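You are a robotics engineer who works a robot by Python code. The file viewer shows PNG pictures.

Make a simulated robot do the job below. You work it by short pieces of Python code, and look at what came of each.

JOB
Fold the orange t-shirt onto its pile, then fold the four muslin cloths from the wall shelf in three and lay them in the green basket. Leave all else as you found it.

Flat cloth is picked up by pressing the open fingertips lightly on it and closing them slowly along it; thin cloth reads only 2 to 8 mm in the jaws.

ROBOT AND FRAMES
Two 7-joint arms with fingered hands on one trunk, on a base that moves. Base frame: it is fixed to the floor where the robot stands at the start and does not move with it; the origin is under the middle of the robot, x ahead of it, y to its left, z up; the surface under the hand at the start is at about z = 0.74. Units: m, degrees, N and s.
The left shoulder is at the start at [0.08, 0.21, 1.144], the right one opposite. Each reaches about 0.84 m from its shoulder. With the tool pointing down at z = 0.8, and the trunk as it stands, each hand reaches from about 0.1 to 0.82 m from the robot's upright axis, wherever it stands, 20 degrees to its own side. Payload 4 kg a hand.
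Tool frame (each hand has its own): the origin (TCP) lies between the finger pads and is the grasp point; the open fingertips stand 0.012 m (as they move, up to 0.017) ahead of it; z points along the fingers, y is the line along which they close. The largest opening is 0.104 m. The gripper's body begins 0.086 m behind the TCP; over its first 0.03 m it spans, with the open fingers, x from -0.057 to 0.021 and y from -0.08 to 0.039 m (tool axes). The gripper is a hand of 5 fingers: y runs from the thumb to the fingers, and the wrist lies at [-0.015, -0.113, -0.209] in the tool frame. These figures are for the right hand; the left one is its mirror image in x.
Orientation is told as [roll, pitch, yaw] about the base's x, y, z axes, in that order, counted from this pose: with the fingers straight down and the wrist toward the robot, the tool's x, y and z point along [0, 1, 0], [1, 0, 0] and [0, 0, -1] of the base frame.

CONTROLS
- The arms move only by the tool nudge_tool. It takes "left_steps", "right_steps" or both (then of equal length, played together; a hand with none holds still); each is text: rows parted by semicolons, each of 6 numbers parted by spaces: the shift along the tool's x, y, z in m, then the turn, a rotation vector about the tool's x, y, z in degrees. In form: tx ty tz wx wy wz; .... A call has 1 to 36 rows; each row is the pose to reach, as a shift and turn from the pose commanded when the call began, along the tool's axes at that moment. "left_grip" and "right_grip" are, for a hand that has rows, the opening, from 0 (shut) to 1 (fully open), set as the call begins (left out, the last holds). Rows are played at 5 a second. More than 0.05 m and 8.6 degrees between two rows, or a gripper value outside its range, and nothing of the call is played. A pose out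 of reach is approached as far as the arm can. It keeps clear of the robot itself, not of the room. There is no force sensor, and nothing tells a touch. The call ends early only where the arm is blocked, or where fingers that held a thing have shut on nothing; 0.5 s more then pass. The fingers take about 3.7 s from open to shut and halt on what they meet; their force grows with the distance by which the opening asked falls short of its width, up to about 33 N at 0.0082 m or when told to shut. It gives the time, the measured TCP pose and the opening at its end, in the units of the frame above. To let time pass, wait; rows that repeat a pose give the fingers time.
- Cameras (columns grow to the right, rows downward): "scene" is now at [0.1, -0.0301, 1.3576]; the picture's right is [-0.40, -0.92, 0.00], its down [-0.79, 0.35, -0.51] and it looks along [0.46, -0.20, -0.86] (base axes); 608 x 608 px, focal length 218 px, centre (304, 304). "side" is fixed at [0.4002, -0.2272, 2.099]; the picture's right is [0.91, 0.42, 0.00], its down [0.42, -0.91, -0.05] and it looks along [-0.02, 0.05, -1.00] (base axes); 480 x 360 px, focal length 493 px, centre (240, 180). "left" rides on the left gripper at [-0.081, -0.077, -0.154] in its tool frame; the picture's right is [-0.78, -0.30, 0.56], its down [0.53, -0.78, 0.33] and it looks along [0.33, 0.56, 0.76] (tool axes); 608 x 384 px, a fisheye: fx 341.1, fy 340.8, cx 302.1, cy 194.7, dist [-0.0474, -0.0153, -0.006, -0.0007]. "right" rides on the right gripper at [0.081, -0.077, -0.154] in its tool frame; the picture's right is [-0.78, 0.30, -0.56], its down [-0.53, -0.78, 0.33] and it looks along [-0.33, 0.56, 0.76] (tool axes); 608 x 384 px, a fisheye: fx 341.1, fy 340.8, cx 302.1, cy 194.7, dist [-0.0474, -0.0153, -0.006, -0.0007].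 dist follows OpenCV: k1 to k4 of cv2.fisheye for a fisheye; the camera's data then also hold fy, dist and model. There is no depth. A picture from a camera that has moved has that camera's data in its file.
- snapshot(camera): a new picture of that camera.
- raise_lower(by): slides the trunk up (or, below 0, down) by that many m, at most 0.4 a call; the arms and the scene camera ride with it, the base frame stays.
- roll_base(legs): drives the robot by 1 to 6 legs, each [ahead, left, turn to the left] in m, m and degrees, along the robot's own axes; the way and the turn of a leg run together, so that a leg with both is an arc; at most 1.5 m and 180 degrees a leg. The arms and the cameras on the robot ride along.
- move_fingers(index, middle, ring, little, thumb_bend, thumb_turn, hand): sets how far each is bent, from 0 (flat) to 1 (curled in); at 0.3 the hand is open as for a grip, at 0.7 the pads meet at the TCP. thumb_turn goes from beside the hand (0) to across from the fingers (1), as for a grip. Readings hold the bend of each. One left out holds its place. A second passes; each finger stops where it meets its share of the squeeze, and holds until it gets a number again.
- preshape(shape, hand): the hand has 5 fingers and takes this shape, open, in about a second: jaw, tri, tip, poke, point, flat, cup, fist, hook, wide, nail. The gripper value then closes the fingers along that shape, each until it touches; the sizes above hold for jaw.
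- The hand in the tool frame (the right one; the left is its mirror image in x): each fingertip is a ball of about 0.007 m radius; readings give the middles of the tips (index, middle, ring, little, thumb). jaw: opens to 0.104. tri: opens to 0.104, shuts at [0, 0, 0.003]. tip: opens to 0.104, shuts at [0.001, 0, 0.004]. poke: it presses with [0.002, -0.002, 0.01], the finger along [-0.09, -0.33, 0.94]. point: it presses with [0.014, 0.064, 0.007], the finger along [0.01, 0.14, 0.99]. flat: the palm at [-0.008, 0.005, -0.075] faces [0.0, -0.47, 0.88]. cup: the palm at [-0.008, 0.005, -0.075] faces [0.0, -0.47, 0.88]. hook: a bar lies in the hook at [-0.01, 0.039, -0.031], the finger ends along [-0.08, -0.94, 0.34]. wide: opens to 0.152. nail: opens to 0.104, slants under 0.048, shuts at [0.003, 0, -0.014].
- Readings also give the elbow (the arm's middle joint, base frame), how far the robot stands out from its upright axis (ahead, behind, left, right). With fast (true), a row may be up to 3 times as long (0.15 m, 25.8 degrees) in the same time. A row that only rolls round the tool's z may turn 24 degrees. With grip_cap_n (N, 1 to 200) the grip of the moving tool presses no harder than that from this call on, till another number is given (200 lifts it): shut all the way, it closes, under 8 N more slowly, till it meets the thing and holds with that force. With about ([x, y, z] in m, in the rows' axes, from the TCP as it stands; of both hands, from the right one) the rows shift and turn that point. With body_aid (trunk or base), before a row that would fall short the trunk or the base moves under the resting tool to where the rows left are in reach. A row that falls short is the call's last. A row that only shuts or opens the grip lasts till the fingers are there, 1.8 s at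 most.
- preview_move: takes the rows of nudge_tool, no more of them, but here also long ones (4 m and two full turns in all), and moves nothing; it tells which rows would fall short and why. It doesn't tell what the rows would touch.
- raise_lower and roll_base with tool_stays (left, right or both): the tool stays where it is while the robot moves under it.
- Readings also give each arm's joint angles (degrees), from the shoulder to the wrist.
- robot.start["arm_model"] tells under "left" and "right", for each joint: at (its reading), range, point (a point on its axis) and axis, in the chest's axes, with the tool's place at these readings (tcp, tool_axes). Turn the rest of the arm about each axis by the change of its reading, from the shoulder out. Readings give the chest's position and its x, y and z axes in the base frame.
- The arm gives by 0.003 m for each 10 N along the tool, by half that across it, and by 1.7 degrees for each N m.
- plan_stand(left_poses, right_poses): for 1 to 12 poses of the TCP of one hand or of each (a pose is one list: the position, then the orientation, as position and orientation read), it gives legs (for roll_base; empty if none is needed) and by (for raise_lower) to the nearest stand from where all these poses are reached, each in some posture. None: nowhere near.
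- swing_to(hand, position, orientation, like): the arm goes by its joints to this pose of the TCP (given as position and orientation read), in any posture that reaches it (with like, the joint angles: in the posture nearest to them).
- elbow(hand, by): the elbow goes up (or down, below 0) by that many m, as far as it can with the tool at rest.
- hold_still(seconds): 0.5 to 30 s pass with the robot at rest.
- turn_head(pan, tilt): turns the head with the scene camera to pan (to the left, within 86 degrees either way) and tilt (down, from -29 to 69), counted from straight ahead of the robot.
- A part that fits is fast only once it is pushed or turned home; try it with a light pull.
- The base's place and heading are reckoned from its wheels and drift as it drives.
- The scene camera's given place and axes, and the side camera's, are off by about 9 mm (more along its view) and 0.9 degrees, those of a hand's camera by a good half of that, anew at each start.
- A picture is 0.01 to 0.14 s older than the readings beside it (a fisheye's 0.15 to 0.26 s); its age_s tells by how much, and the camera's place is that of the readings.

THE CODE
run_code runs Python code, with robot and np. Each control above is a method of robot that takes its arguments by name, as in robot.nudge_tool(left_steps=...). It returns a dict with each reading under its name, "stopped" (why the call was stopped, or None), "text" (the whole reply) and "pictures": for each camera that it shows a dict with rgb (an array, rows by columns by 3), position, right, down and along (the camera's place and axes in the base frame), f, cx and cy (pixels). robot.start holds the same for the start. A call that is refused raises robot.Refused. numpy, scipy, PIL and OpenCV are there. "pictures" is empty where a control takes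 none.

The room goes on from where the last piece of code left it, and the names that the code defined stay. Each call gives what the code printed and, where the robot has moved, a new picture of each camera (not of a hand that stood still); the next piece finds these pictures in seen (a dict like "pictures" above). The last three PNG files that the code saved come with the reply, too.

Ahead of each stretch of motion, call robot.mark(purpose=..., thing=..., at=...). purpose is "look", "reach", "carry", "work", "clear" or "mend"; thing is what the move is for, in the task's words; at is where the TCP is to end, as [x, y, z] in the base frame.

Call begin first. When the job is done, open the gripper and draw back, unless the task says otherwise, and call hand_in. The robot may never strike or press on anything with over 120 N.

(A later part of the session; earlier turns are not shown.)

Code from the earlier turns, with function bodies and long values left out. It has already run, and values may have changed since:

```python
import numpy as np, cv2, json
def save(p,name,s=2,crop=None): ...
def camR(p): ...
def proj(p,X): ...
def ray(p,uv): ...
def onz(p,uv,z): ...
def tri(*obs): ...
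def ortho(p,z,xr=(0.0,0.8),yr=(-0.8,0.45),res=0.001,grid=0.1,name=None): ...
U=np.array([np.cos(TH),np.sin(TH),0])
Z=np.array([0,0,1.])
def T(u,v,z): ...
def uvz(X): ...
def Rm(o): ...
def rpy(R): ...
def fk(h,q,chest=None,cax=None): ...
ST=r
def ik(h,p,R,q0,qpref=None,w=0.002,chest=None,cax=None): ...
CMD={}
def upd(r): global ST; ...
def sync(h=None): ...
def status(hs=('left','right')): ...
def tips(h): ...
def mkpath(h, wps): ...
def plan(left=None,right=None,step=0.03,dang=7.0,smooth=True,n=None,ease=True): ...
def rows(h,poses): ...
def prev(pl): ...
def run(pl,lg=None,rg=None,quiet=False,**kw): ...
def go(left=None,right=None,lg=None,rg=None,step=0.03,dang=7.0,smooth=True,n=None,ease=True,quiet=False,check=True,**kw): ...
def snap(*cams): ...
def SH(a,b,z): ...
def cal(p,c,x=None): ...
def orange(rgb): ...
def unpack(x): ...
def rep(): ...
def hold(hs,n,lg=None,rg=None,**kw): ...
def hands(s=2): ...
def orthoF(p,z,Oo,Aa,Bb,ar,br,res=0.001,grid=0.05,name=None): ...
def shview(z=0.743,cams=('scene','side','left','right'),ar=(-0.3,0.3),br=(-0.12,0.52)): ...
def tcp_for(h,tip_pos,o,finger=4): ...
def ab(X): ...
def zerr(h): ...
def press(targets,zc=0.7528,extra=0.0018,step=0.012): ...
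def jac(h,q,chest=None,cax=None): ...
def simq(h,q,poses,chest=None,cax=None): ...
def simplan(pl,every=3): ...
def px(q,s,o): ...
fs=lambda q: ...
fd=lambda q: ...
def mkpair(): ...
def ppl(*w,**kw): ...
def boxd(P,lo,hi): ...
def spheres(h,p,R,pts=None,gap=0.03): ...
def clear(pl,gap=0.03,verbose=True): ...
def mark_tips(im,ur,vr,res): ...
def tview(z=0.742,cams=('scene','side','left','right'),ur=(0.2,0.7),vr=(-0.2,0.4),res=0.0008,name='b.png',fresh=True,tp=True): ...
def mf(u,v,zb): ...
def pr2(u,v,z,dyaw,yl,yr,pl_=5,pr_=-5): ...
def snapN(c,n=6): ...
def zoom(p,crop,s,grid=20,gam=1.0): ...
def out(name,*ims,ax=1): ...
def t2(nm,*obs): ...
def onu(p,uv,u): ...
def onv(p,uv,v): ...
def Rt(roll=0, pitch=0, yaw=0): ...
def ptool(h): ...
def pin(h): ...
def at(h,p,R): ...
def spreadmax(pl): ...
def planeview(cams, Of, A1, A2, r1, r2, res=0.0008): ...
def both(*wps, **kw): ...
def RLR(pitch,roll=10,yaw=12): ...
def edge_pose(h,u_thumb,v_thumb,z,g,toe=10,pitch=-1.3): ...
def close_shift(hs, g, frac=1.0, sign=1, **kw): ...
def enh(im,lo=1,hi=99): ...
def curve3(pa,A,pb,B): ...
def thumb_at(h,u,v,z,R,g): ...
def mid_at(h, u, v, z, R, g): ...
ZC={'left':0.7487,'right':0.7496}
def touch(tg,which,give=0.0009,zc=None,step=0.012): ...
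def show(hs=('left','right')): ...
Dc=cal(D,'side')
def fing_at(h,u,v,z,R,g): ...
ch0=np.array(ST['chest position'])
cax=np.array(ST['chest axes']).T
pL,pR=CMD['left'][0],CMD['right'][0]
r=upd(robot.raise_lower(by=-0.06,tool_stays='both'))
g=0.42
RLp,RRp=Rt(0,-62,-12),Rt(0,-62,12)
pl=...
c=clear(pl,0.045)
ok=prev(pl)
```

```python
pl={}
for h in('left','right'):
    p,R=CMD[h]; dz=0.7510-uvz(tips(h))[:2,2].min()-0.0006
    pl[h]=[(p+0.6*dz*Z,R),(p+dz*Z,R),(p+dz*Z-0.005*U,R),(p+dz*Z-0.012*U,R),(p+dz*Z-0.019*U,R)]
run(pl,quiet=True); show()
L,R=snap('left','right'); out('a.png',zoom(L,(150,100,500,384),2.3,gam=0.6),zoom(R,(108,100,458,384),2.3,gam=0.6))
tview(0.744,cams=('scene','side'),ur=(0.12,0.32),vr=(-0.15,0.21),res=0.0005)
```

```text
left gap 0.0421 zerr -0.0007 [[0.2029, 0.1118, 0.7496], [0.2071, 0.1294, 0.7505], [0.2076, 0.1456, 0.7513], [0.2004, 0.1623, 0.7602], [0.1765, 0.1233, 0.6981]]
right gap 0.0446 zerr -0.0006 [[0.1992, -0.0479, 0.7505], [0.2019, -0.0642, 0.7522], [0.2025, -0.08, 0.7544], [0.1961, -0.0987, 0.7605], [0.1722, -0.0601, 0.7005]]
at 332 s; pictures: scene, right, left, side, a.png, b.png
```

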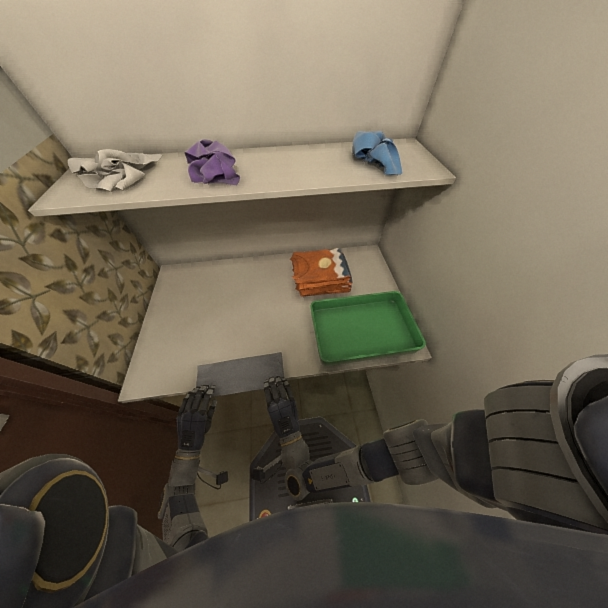

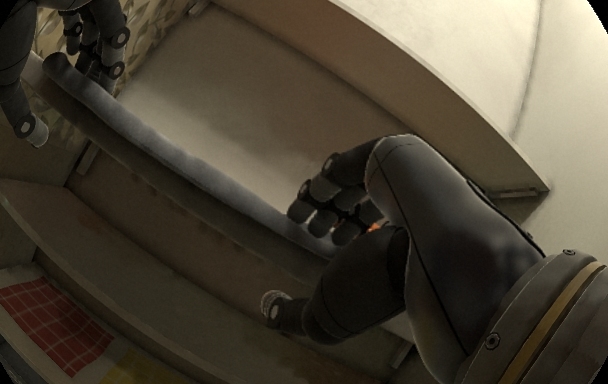

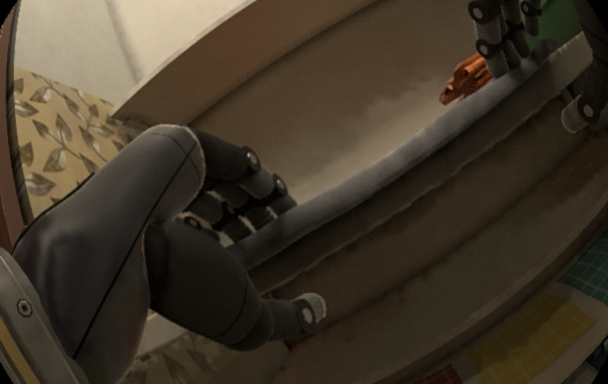

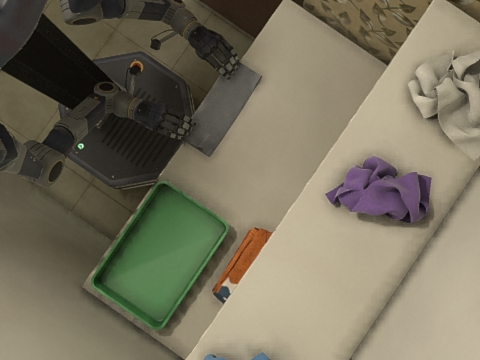

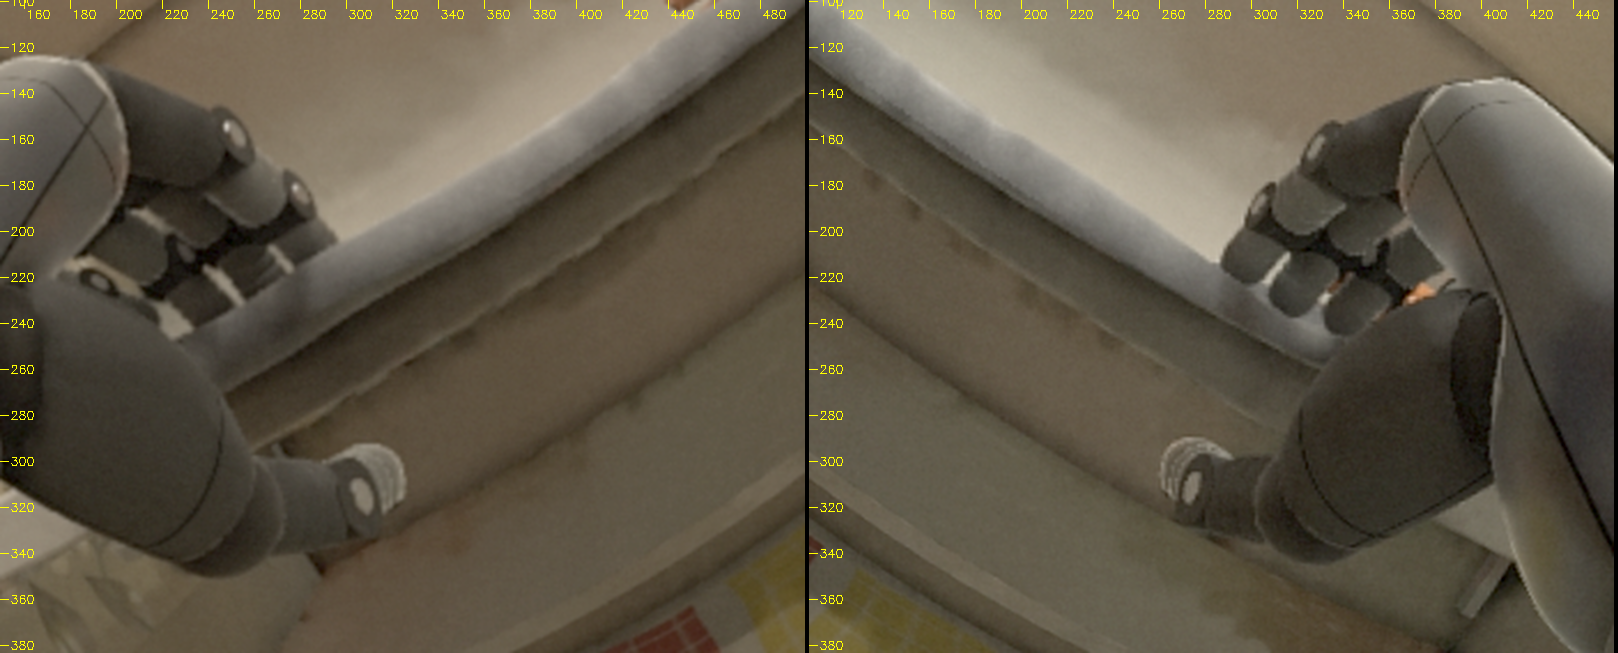

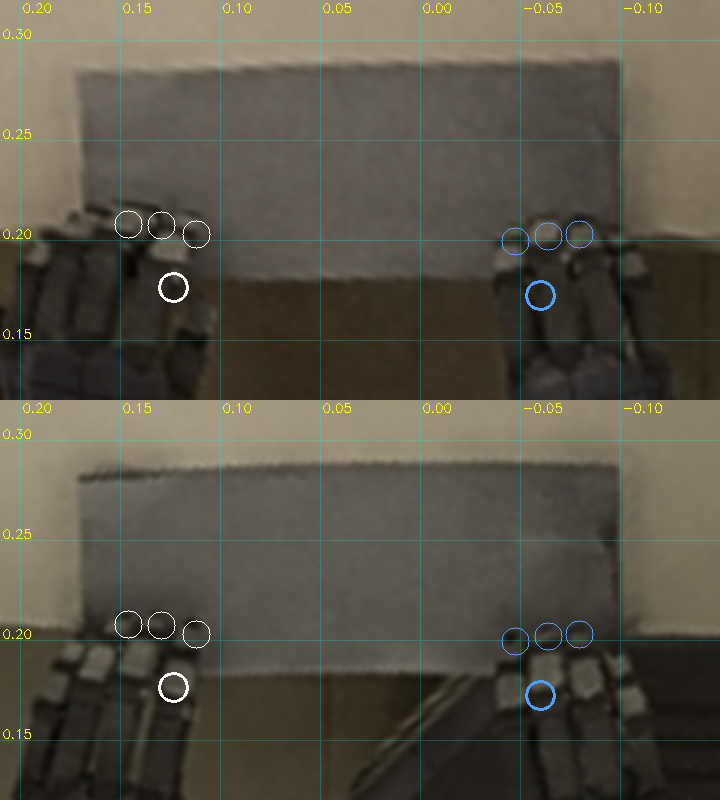

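```python
import inspect
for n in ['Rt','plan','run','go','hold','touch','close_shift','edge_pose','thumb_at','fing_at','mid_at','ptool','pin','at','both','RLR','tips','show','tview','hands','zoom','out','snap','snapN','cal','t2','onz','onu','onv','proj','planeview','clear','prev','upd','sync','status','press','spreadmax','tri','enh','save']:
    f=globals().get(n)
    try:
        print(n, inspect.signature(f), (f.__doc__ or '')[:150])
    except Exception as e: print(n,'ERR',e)
show()
```

```text
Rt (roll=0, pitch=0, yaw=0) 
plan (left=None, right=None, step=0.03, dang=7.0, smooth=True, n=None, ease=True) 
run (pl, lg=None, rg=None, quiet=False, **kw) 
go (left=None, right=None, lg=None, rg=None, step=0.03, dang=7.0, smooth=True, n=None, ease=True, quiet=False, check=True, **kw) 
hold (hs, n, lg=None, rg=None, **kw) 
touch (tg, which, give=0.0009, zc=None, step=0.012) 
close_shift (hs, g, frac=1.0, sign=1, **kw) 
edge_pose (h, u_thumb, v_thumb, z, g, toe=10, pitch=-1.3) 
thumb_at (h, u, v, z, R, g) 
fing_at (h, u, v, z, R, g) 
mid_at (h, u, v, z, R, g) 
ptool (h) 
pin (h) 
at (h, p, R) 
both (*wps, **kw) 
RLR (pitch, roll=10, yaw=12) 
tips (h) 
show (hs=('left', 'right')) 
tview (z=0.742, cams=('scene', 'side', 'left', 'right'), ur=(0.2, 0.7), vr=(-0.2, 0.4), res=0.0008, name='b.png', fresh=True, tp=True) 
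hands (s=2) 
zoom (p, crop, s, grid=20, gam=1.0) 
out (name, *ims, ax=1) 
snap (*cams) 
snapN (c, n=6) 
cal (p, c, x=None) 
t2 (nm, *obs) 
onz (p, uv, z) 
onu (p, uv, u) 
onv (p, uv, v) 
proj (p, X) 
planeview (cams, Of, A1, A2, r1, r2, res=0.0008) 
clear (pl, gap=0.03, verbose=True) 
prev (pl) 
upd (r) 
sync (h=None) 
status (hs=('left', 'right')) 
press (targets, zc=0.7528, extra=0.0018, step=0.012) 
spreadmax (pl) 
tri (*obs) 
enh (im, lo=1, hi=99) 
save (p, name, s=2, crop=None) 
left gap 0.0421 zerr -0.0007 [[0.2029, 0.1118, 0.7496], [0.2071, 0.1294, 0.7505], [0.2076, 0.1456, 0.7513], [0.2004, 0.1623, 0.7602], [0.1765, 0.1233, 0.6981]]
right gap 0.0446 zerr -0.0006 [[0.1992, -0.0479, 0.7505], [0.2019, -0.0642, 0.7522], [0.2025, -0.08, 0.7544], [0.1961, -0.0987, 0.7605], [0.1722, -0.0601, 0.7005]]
at 332 s; pictures: none, as the robot has not moved
```

```python
tview(0.745,ur=(0.1,0.45),vr=(-0.2,0.3))
hands()
p=snap('scene')
print(type(p))
print(CMD)
print(ZC)
```

```text
<class 'list'>
{'left': (array([0.205, 0.089, 0.727]), array([[ 0.37 ,  0.436,  0.82 ],
       [ 0.929, -0.174, -0.326],
       [-0.   ,  0.883, -0.469]])), 'right': (array([ 0.171, -0.087,  0.728]), array([[-0.04 ,  0.469,  0.882],
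       [ 0.999,  0.019,  0.035],
       [-0.   ,  0.883, -0.469]]))}
{'left': 0.7487, 'right': 0.7496}
at 332 s; pictures: b.png, a.png
```

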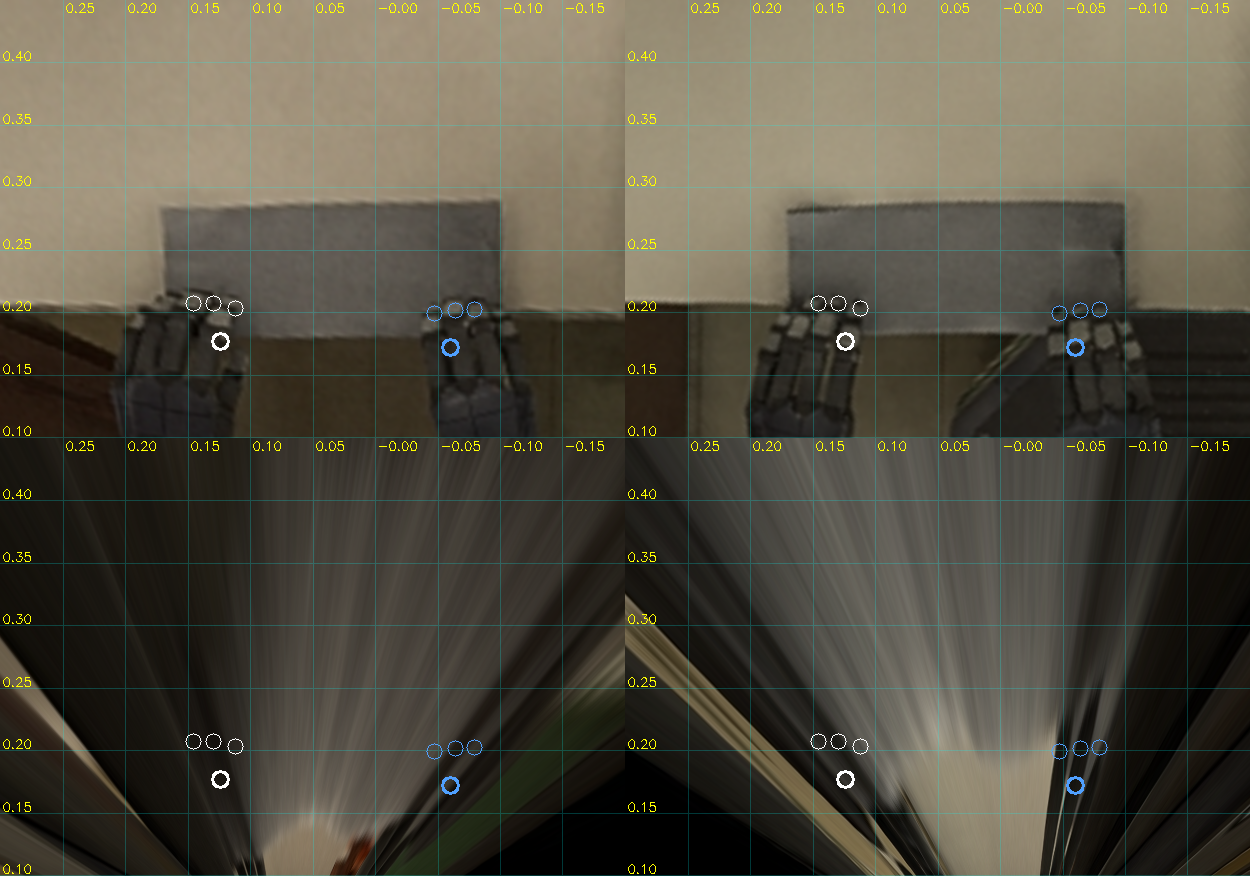

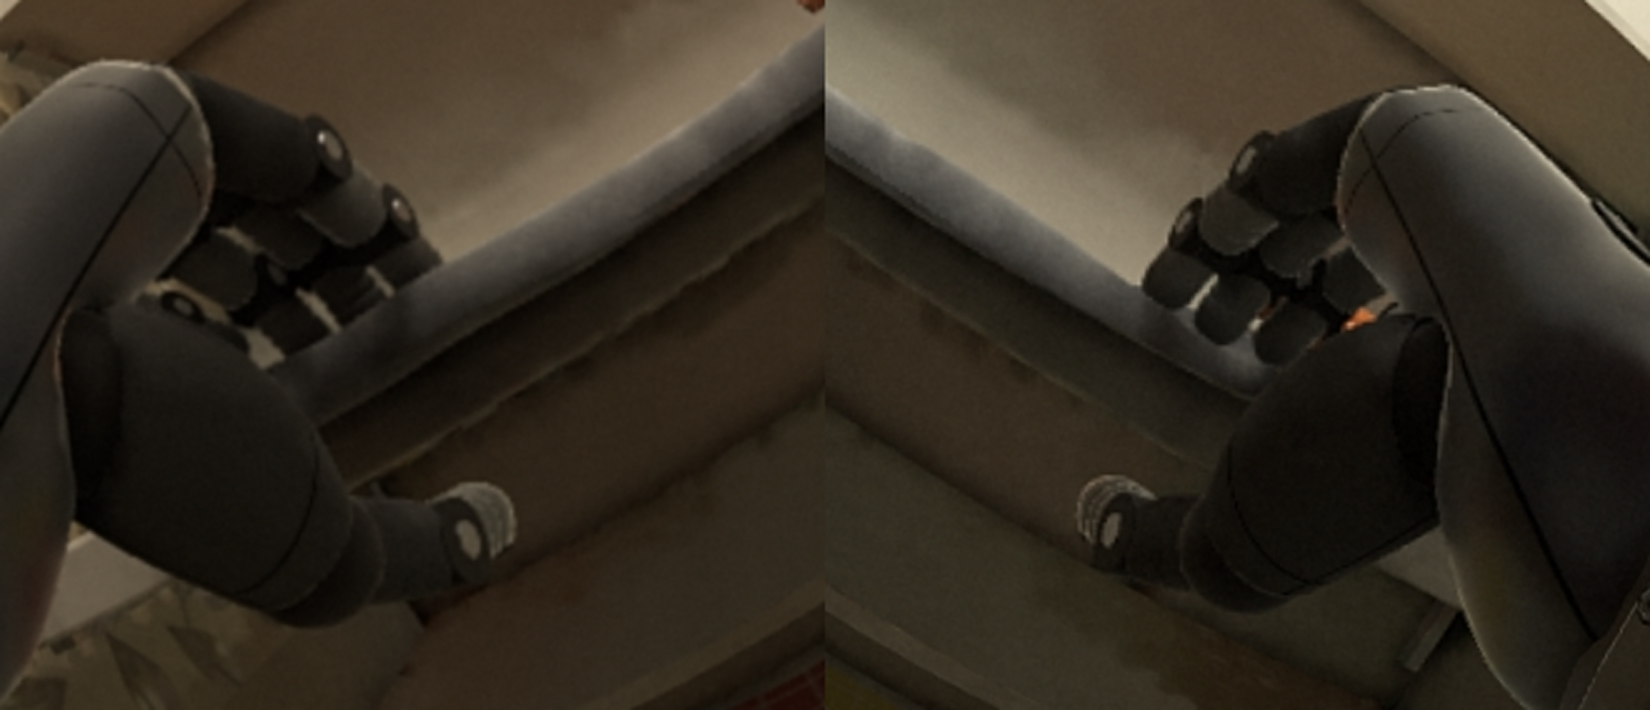

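```python
robot.mark(purpose='reach',thing='grey muslin cloth',at=list(map(float,CMD['right'][0]+0.02*U)))
pl_,Rl_=CMD['left']; pr_,Rr_=CMD['right']
r=go(left=[(pl_+0.005*U+0.005*Z,Rl_),(pl_+0.017*U+0.005*Z,Rl_),(pl_+0.020*U-0.0012*Z,Rl_)],
     right=[(pr_+0.005*U+0.005*Z,Rr_),(pr_+0.018*U+0.005*Z,Rr_),(pr_+0.021*U-0.0016*Z,Rr_)],n=5)
show()
hands()
```

```text
preview 5 rows: every row is in reach
t 333.8 stopped None chest z 1.223
left pos [0.225 0.085 0.725] err mm [ 0.  -0.3 -0.7] rpy [0.4, -62.0, -22.0] gap 0.0423 elbow uvz [-0.139  0.024  0.949] q [21.7, -20.7, 24.5, 55.8, 127.2, -83.8, -145.6]
right pos [ 0.192 -0.091  0.726] err mm [-0.4 -0.1 -0.7] rpy [-0.6, -62.0, 3.0] gap 0.0446 elbow uvz [-0.02  -0.348  0.923] q [-59.9, 3.3, -33.6, 42.1, -101.4, -88.9, 135.8]
left gap 0.0423 zerr -0.0007 [[0.2237, 0.1125, 0.7488], [0.2263, 0.1287, 0.75], [0.2277, 0.1455, 0.7501], [0.2204, 0.1622, 0.7591], [0.1967, 0.1232, 0.6969]]
right gap 0.0446 zerr -0.0007 [[0.2201, -0.0481, 0.7489], [0.2228, -0.0644, 0.7505], [0.2234, -0.0802, 0.7527], [0.2171, -0.099, 0.7588], [0.1932, -0.0603, 0.6988]]
at 334 s; pictures: scene, right, left, side, a.png
```

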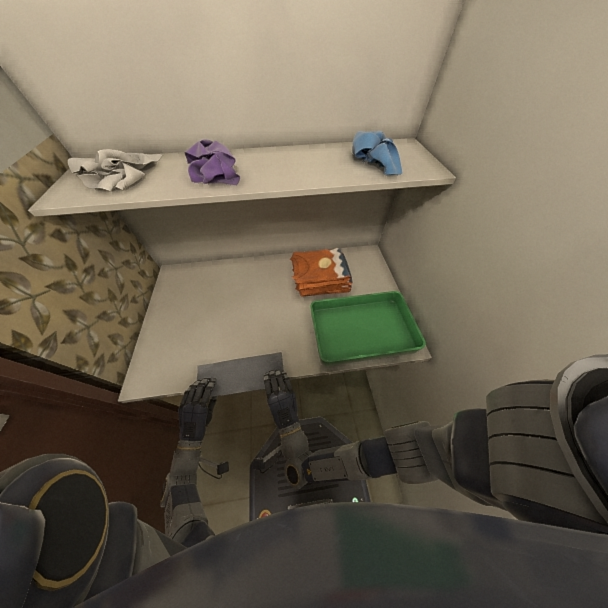

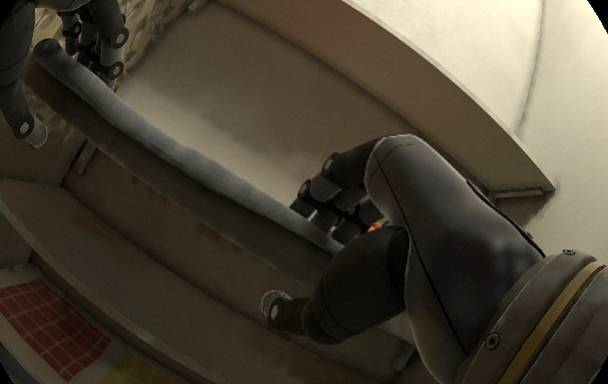

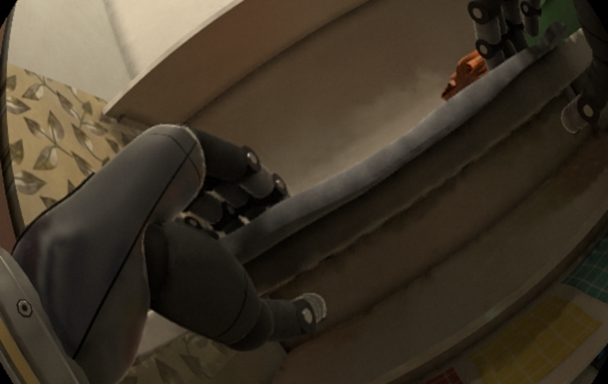

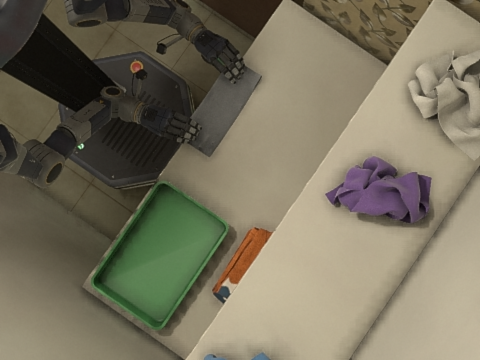

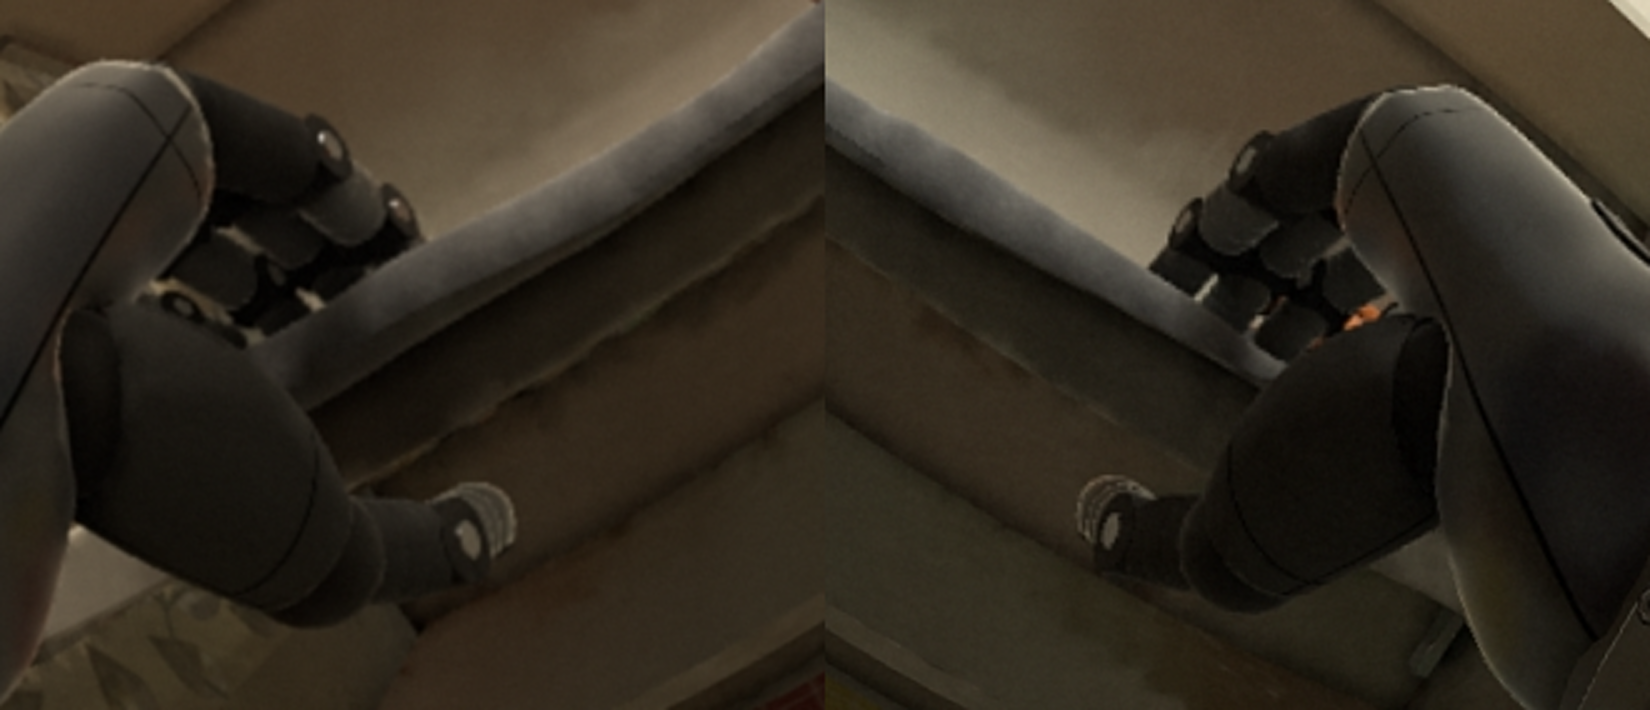

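```python
pl_,Rl_=CMD['left']; pr_,Rr_=CMD['right']
r=go(left=[(pl_-0.0022*Z,Rl_)],right=[(pr_-0.0022*Z,Rr_)],n=1,quiet=True,check=False)
show()
```

```text
left gap 0.0448 zerr 0.0002 [[0.2235, 0.1128, 0.7475], [0.2261, 0.129, 0.7487], [0.2271, 0.1448, 0.7501], [0.2202, 0.1625, 0.7578], [0.1967, 0.1235, 0.6955]]
right gap 0.0452 zerr 0.0003 [[0.2194, -0.0475, 0.7485], [0.2228, -0.0646, 0.7493], [0.2234, -0.0805, 0.7515], [0.217, -0.0992, 0.7576], [0.1931, -0.0606, 0.6976]]
at 335 s; pictures: scene, side
```

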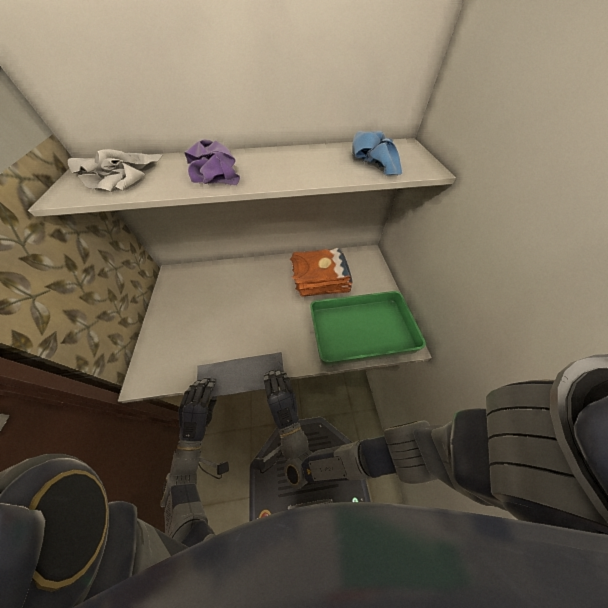

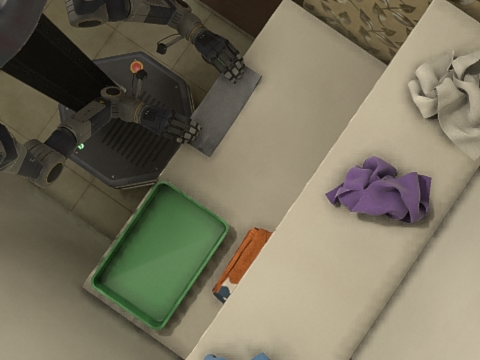

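```python
robot.mark(purpose='work',thing='grey muslin cloth',at=list(map(float,CMD['right'][0]-0.017*U)))
pl_,Rl_=CMD['left']; pr_,Rr_=CMD['right']
r=go(left=[(pl_-0.016*U-0.0005*Z,Rl_)],right=[(pr_-0.017*U-0.0005*Z,Rr_)],n=4,quiet=True,check=False)
show()
tview(0.745,cams=('scene','side'),ur=(0.1,0.45),vr=(-0.2,0.3))
hands()
```

```text
left gap 0.043 zerr 0.0013 [[0.2087, 0.1133, 0.748], [0.2115, 0.1284, 0.748], [0.2127, 0.1457, 0.7513], [0.2057, 0.1628, 0.7585], [0.1822, 0.1239, 0.6961]]
right gap 0.0437 zerr 0.0001 [[0.2023, -0.0476, 0.7478], [0.2074, -0.0652, 0.7473], [0.2063, -0.0806, 0.7508], [0.1999, -0.0993, 0.7569], [0.1768, -0.0597, 0.6965]]
at 336 s; pictures: scene, right, left, side, b.png, a.png
```

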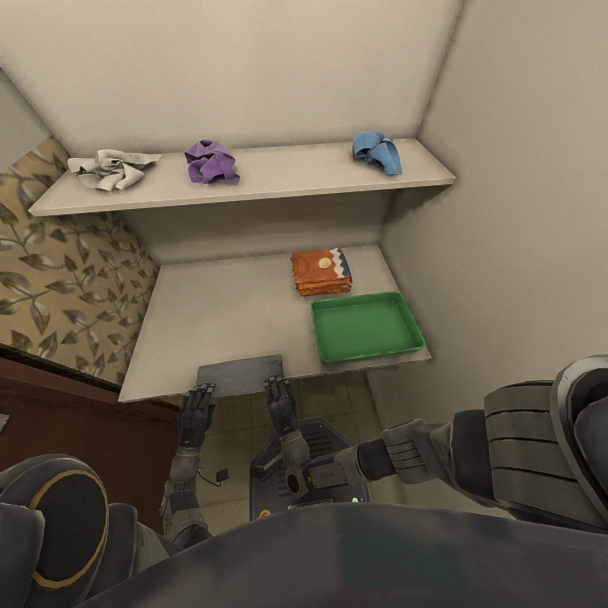

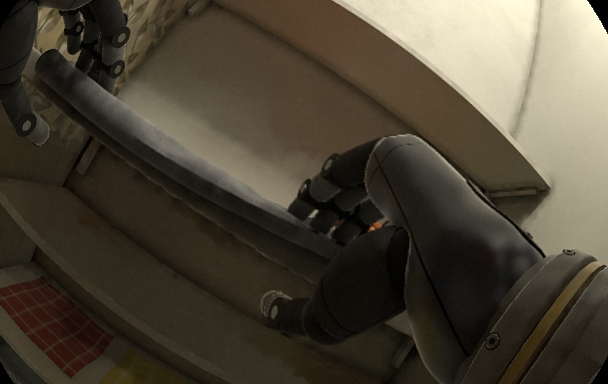

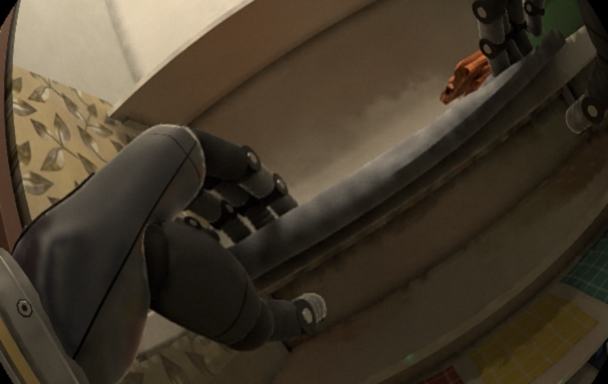

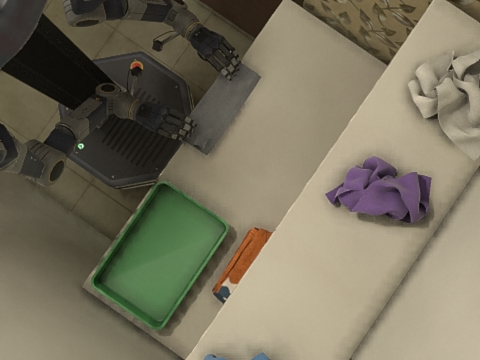

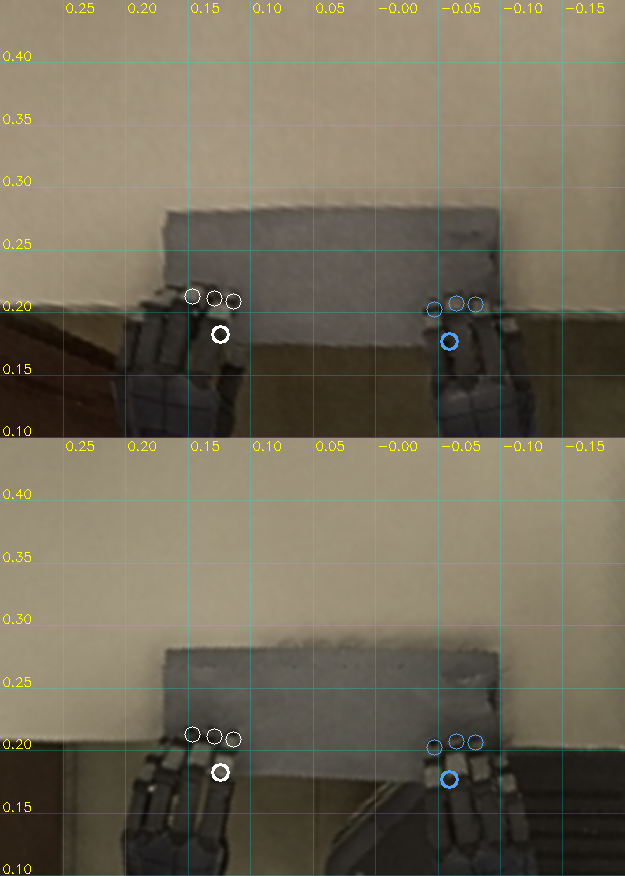

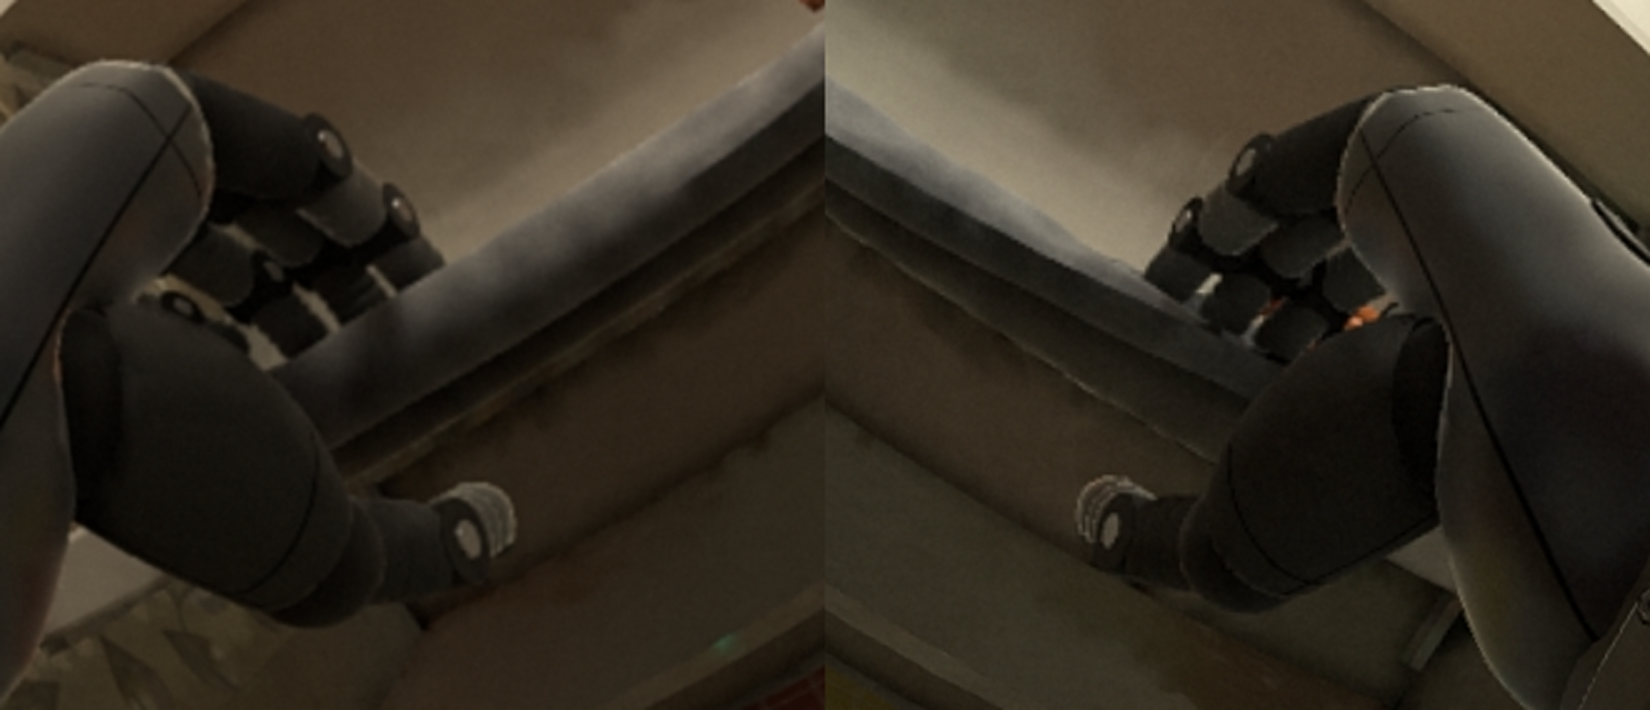

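```python
def fing_now(h):
    t=np.array(tips(h)); return t[:3].mean(0)
print(fing_now('left'),fing_now('right'))
x=fing_at('left',0.205,0.129,0.753,CMD['left'][1],0.42); print(x)
x0=fing_at('left',0.205,0.129,0.753,CMD['left'][1],0.0); print(x0)
print(uvz(CMD['left'][0]),uvz(x[0]) if isinstance(x,tuple) else uvz(x))
x=fing_at('left',0.211,0.129,0.748,CMD['left'][1],0.42);print(uvz(x[0]) if isinstance(x,tuple) else uvz(x))
pl=plan(left=[(CMD['left'][0]+0.01*Z,CMD['left'][1])],n=2); print(type(pl), pl if not isinstance(pl,dict) else {k:(type(v),len(v),v[0]) for k,v in pl.items()})
```

```text
[0.23  0.092 0.749] [ 0.192 -0.098  0.749]
(array([0.207, 0.097, 0.729]), array([[ 0.37 ,  0.436,  0.82 ],
       [ 0.929, -0.174, -0.326],
       [-0.   ,  0.883, -0.469]]))
(array([0.216, 0.093, 0.748]), array([[ 0.37 ,  0.436,  0.82 ],
       [ 0.929, -0.174, -0.326],
       [-0.   ,  0.883, -0.469]]))
[0.192 0.122 0.723] [0.188 0.13  0.729]
[0.194 0.13  0.724]
<class 'dict'> {'left': (<class 'list'>, 2, (array([0.209, 0.088, 0.728]), array([[ 0.37 ,  0.436,  0.82 ],
       [ 0.929, -0.174, -0.326],
       [-0.   ,  0.883, -0.469]])))}
at 336 s; pictures: none, as the robot has not moved
```

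```python
def edge_close(hs,g0,dfin,cap=20,tail=2):
    # close from g0 keeping the fingers on a straight line (dfin[h] total shift of the fingertips)
    n=int(np.ceil(g0*3.7/0.2))
    pl={}
    for h in hs:
        p,R=CMD[h]
        b=fing_at(h,0,0,0,R,g0)[0]
        rows=[]
        for k in range(1,n+1+tail):
            f=min(1,k/n)
            rows.append((p+fing_at(h,0,0,0,R,g0*(1-f))[0]-b+dfin[h]*f,R))
        pl[h]=rows
    return run(pl,lg=0 if 'left' in hs else None,rg=0 if 'right' in hs else None,grip_cap_n=cap,quiet=True)
robot.mark(purpose='reach',thing='grey muslin cloth',at=list(map(float,T(0.198,-0.06,0.747))))
r=edge_close(('left','right'),0.42,{'left':-0.005*U+0.007*Z,'right':-0.002*U+0.006*Z})
show()
tview(0.745,cams=('scene','side'),ur=(0.1,0.45),vr=(-0.2,0.3))
hands()
```

```text
left gap 0.0158 zerr -0.0011 [[0.2087, 0.1109, 0.7667], [0.2122, 0.1278, 0.7694], [0.2123, 0.1456, 0.7641], [0.2041, 0.162, 0.7718], [0.1987, 0.117, 0.7545]]
right gap 0.0184 zerr -0.0005 [[0.2111, -0.0461, 0.7719], [0.2144, -0.0624, 0.7713], [0.2025, -0.0815, 0.75], [0.1939, -0.0993, 0.7551], [0.1964, -0.055, 0.7418]]
at 339 s; pictures: scene, right, left, side, b.png, a.png
```

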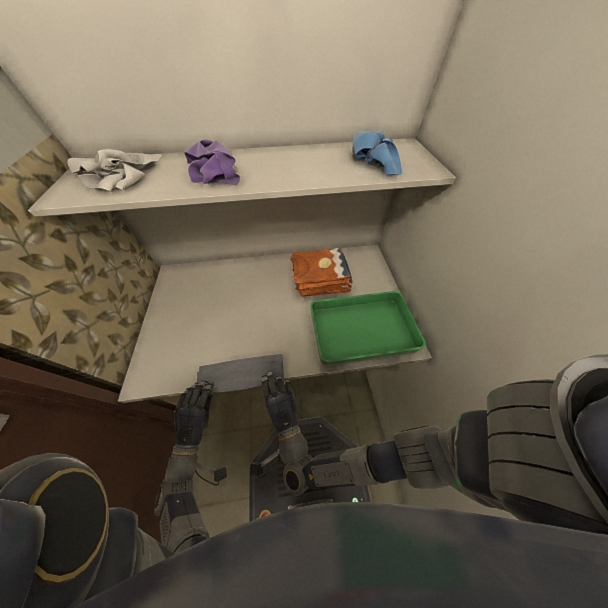

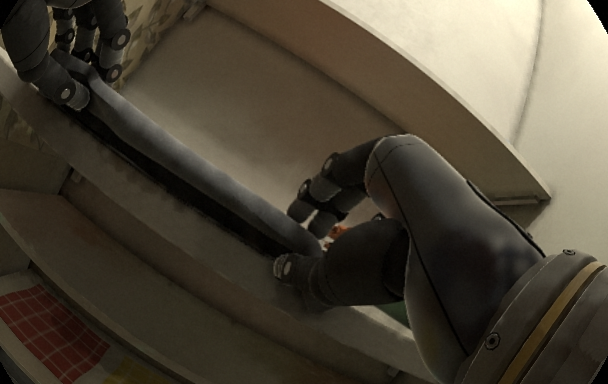

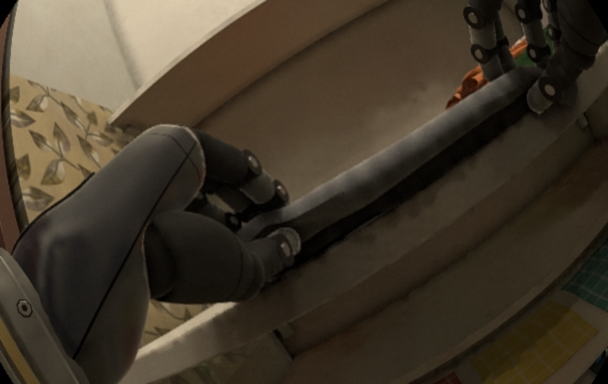

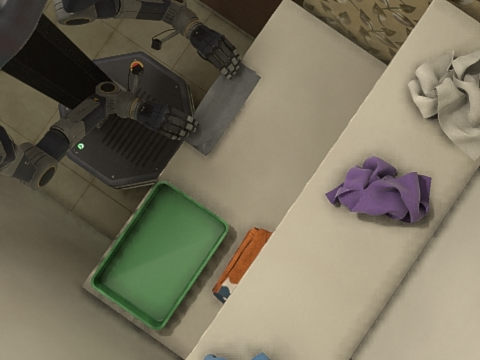

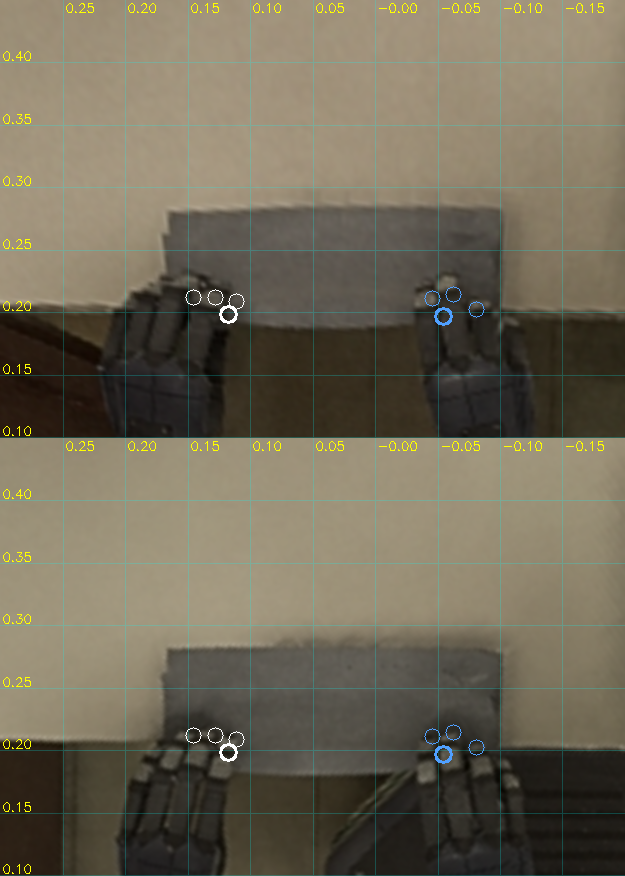

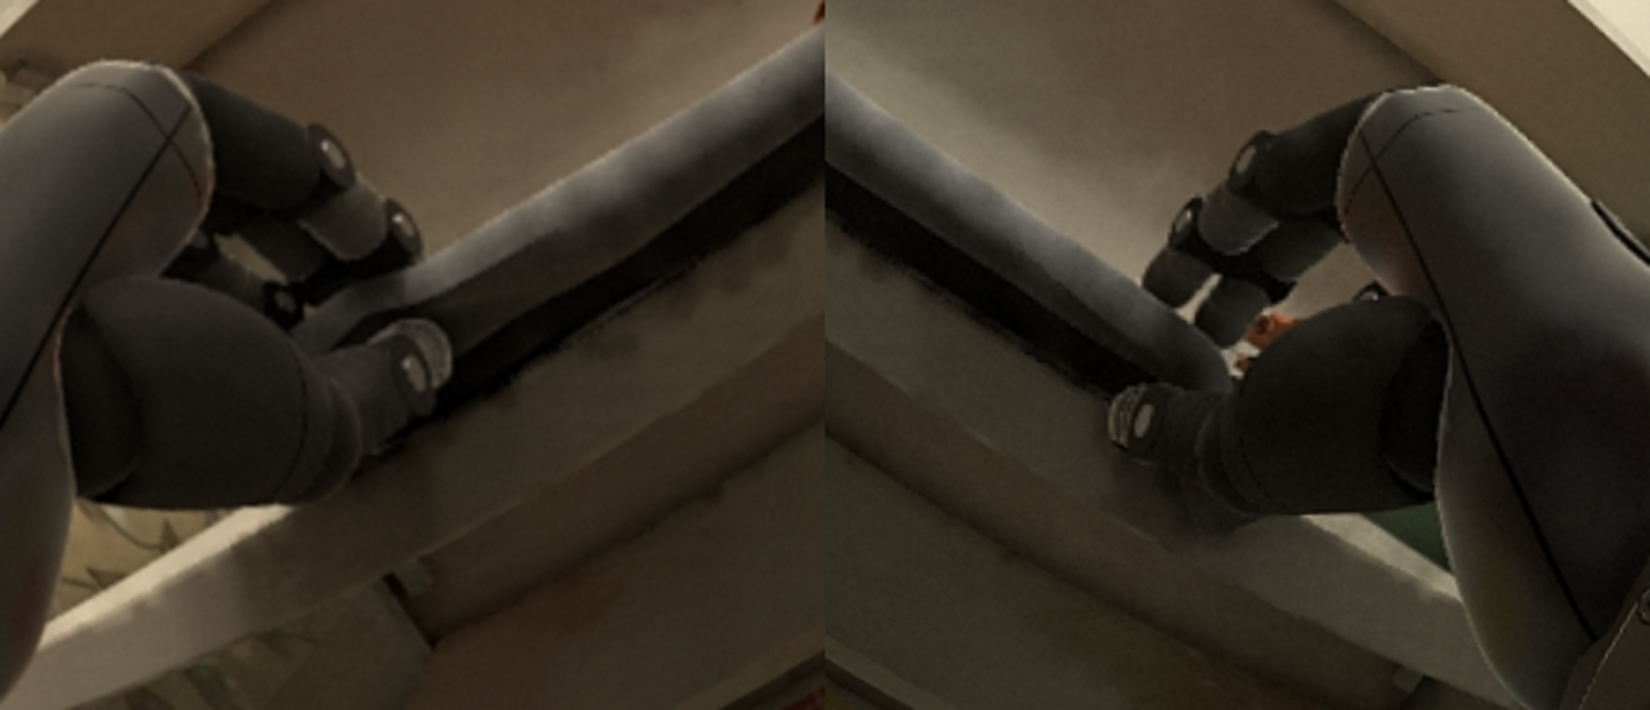

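```python
pr_,Rr_=CMD['right']
q=pr_+0.008*Z
r=run({'right':[(q,Rr_),(q+0.003*U,Rr_),(q+0.003*U,Rr_),(q+0.003*U,Rr_)]},rg=0,quiet=True)
show()
hands()
```

```text
left gap 0.0157 zerr -0.0011 [[0.2091, 0.1112, 0.7679], [0.2124, 0.1269, 0.7678], [0.2133, 0.1439, 0.7665], [0.2059, 0.1618, 0.7751], [0.1994, 0.1174, 0.756]]
right gap 0.0149 zerr -0.0005 [[0.2102, -0.0466, 0.7767], [0.2128, -0.063, 0.774], [0.2113, -0.0813, 0.7745], [0.2065, -0.0976, 0.7834], [0.2013, -0.0529, 0.7654]]
at 340 s; pictures: scene, right, side, a.png
```

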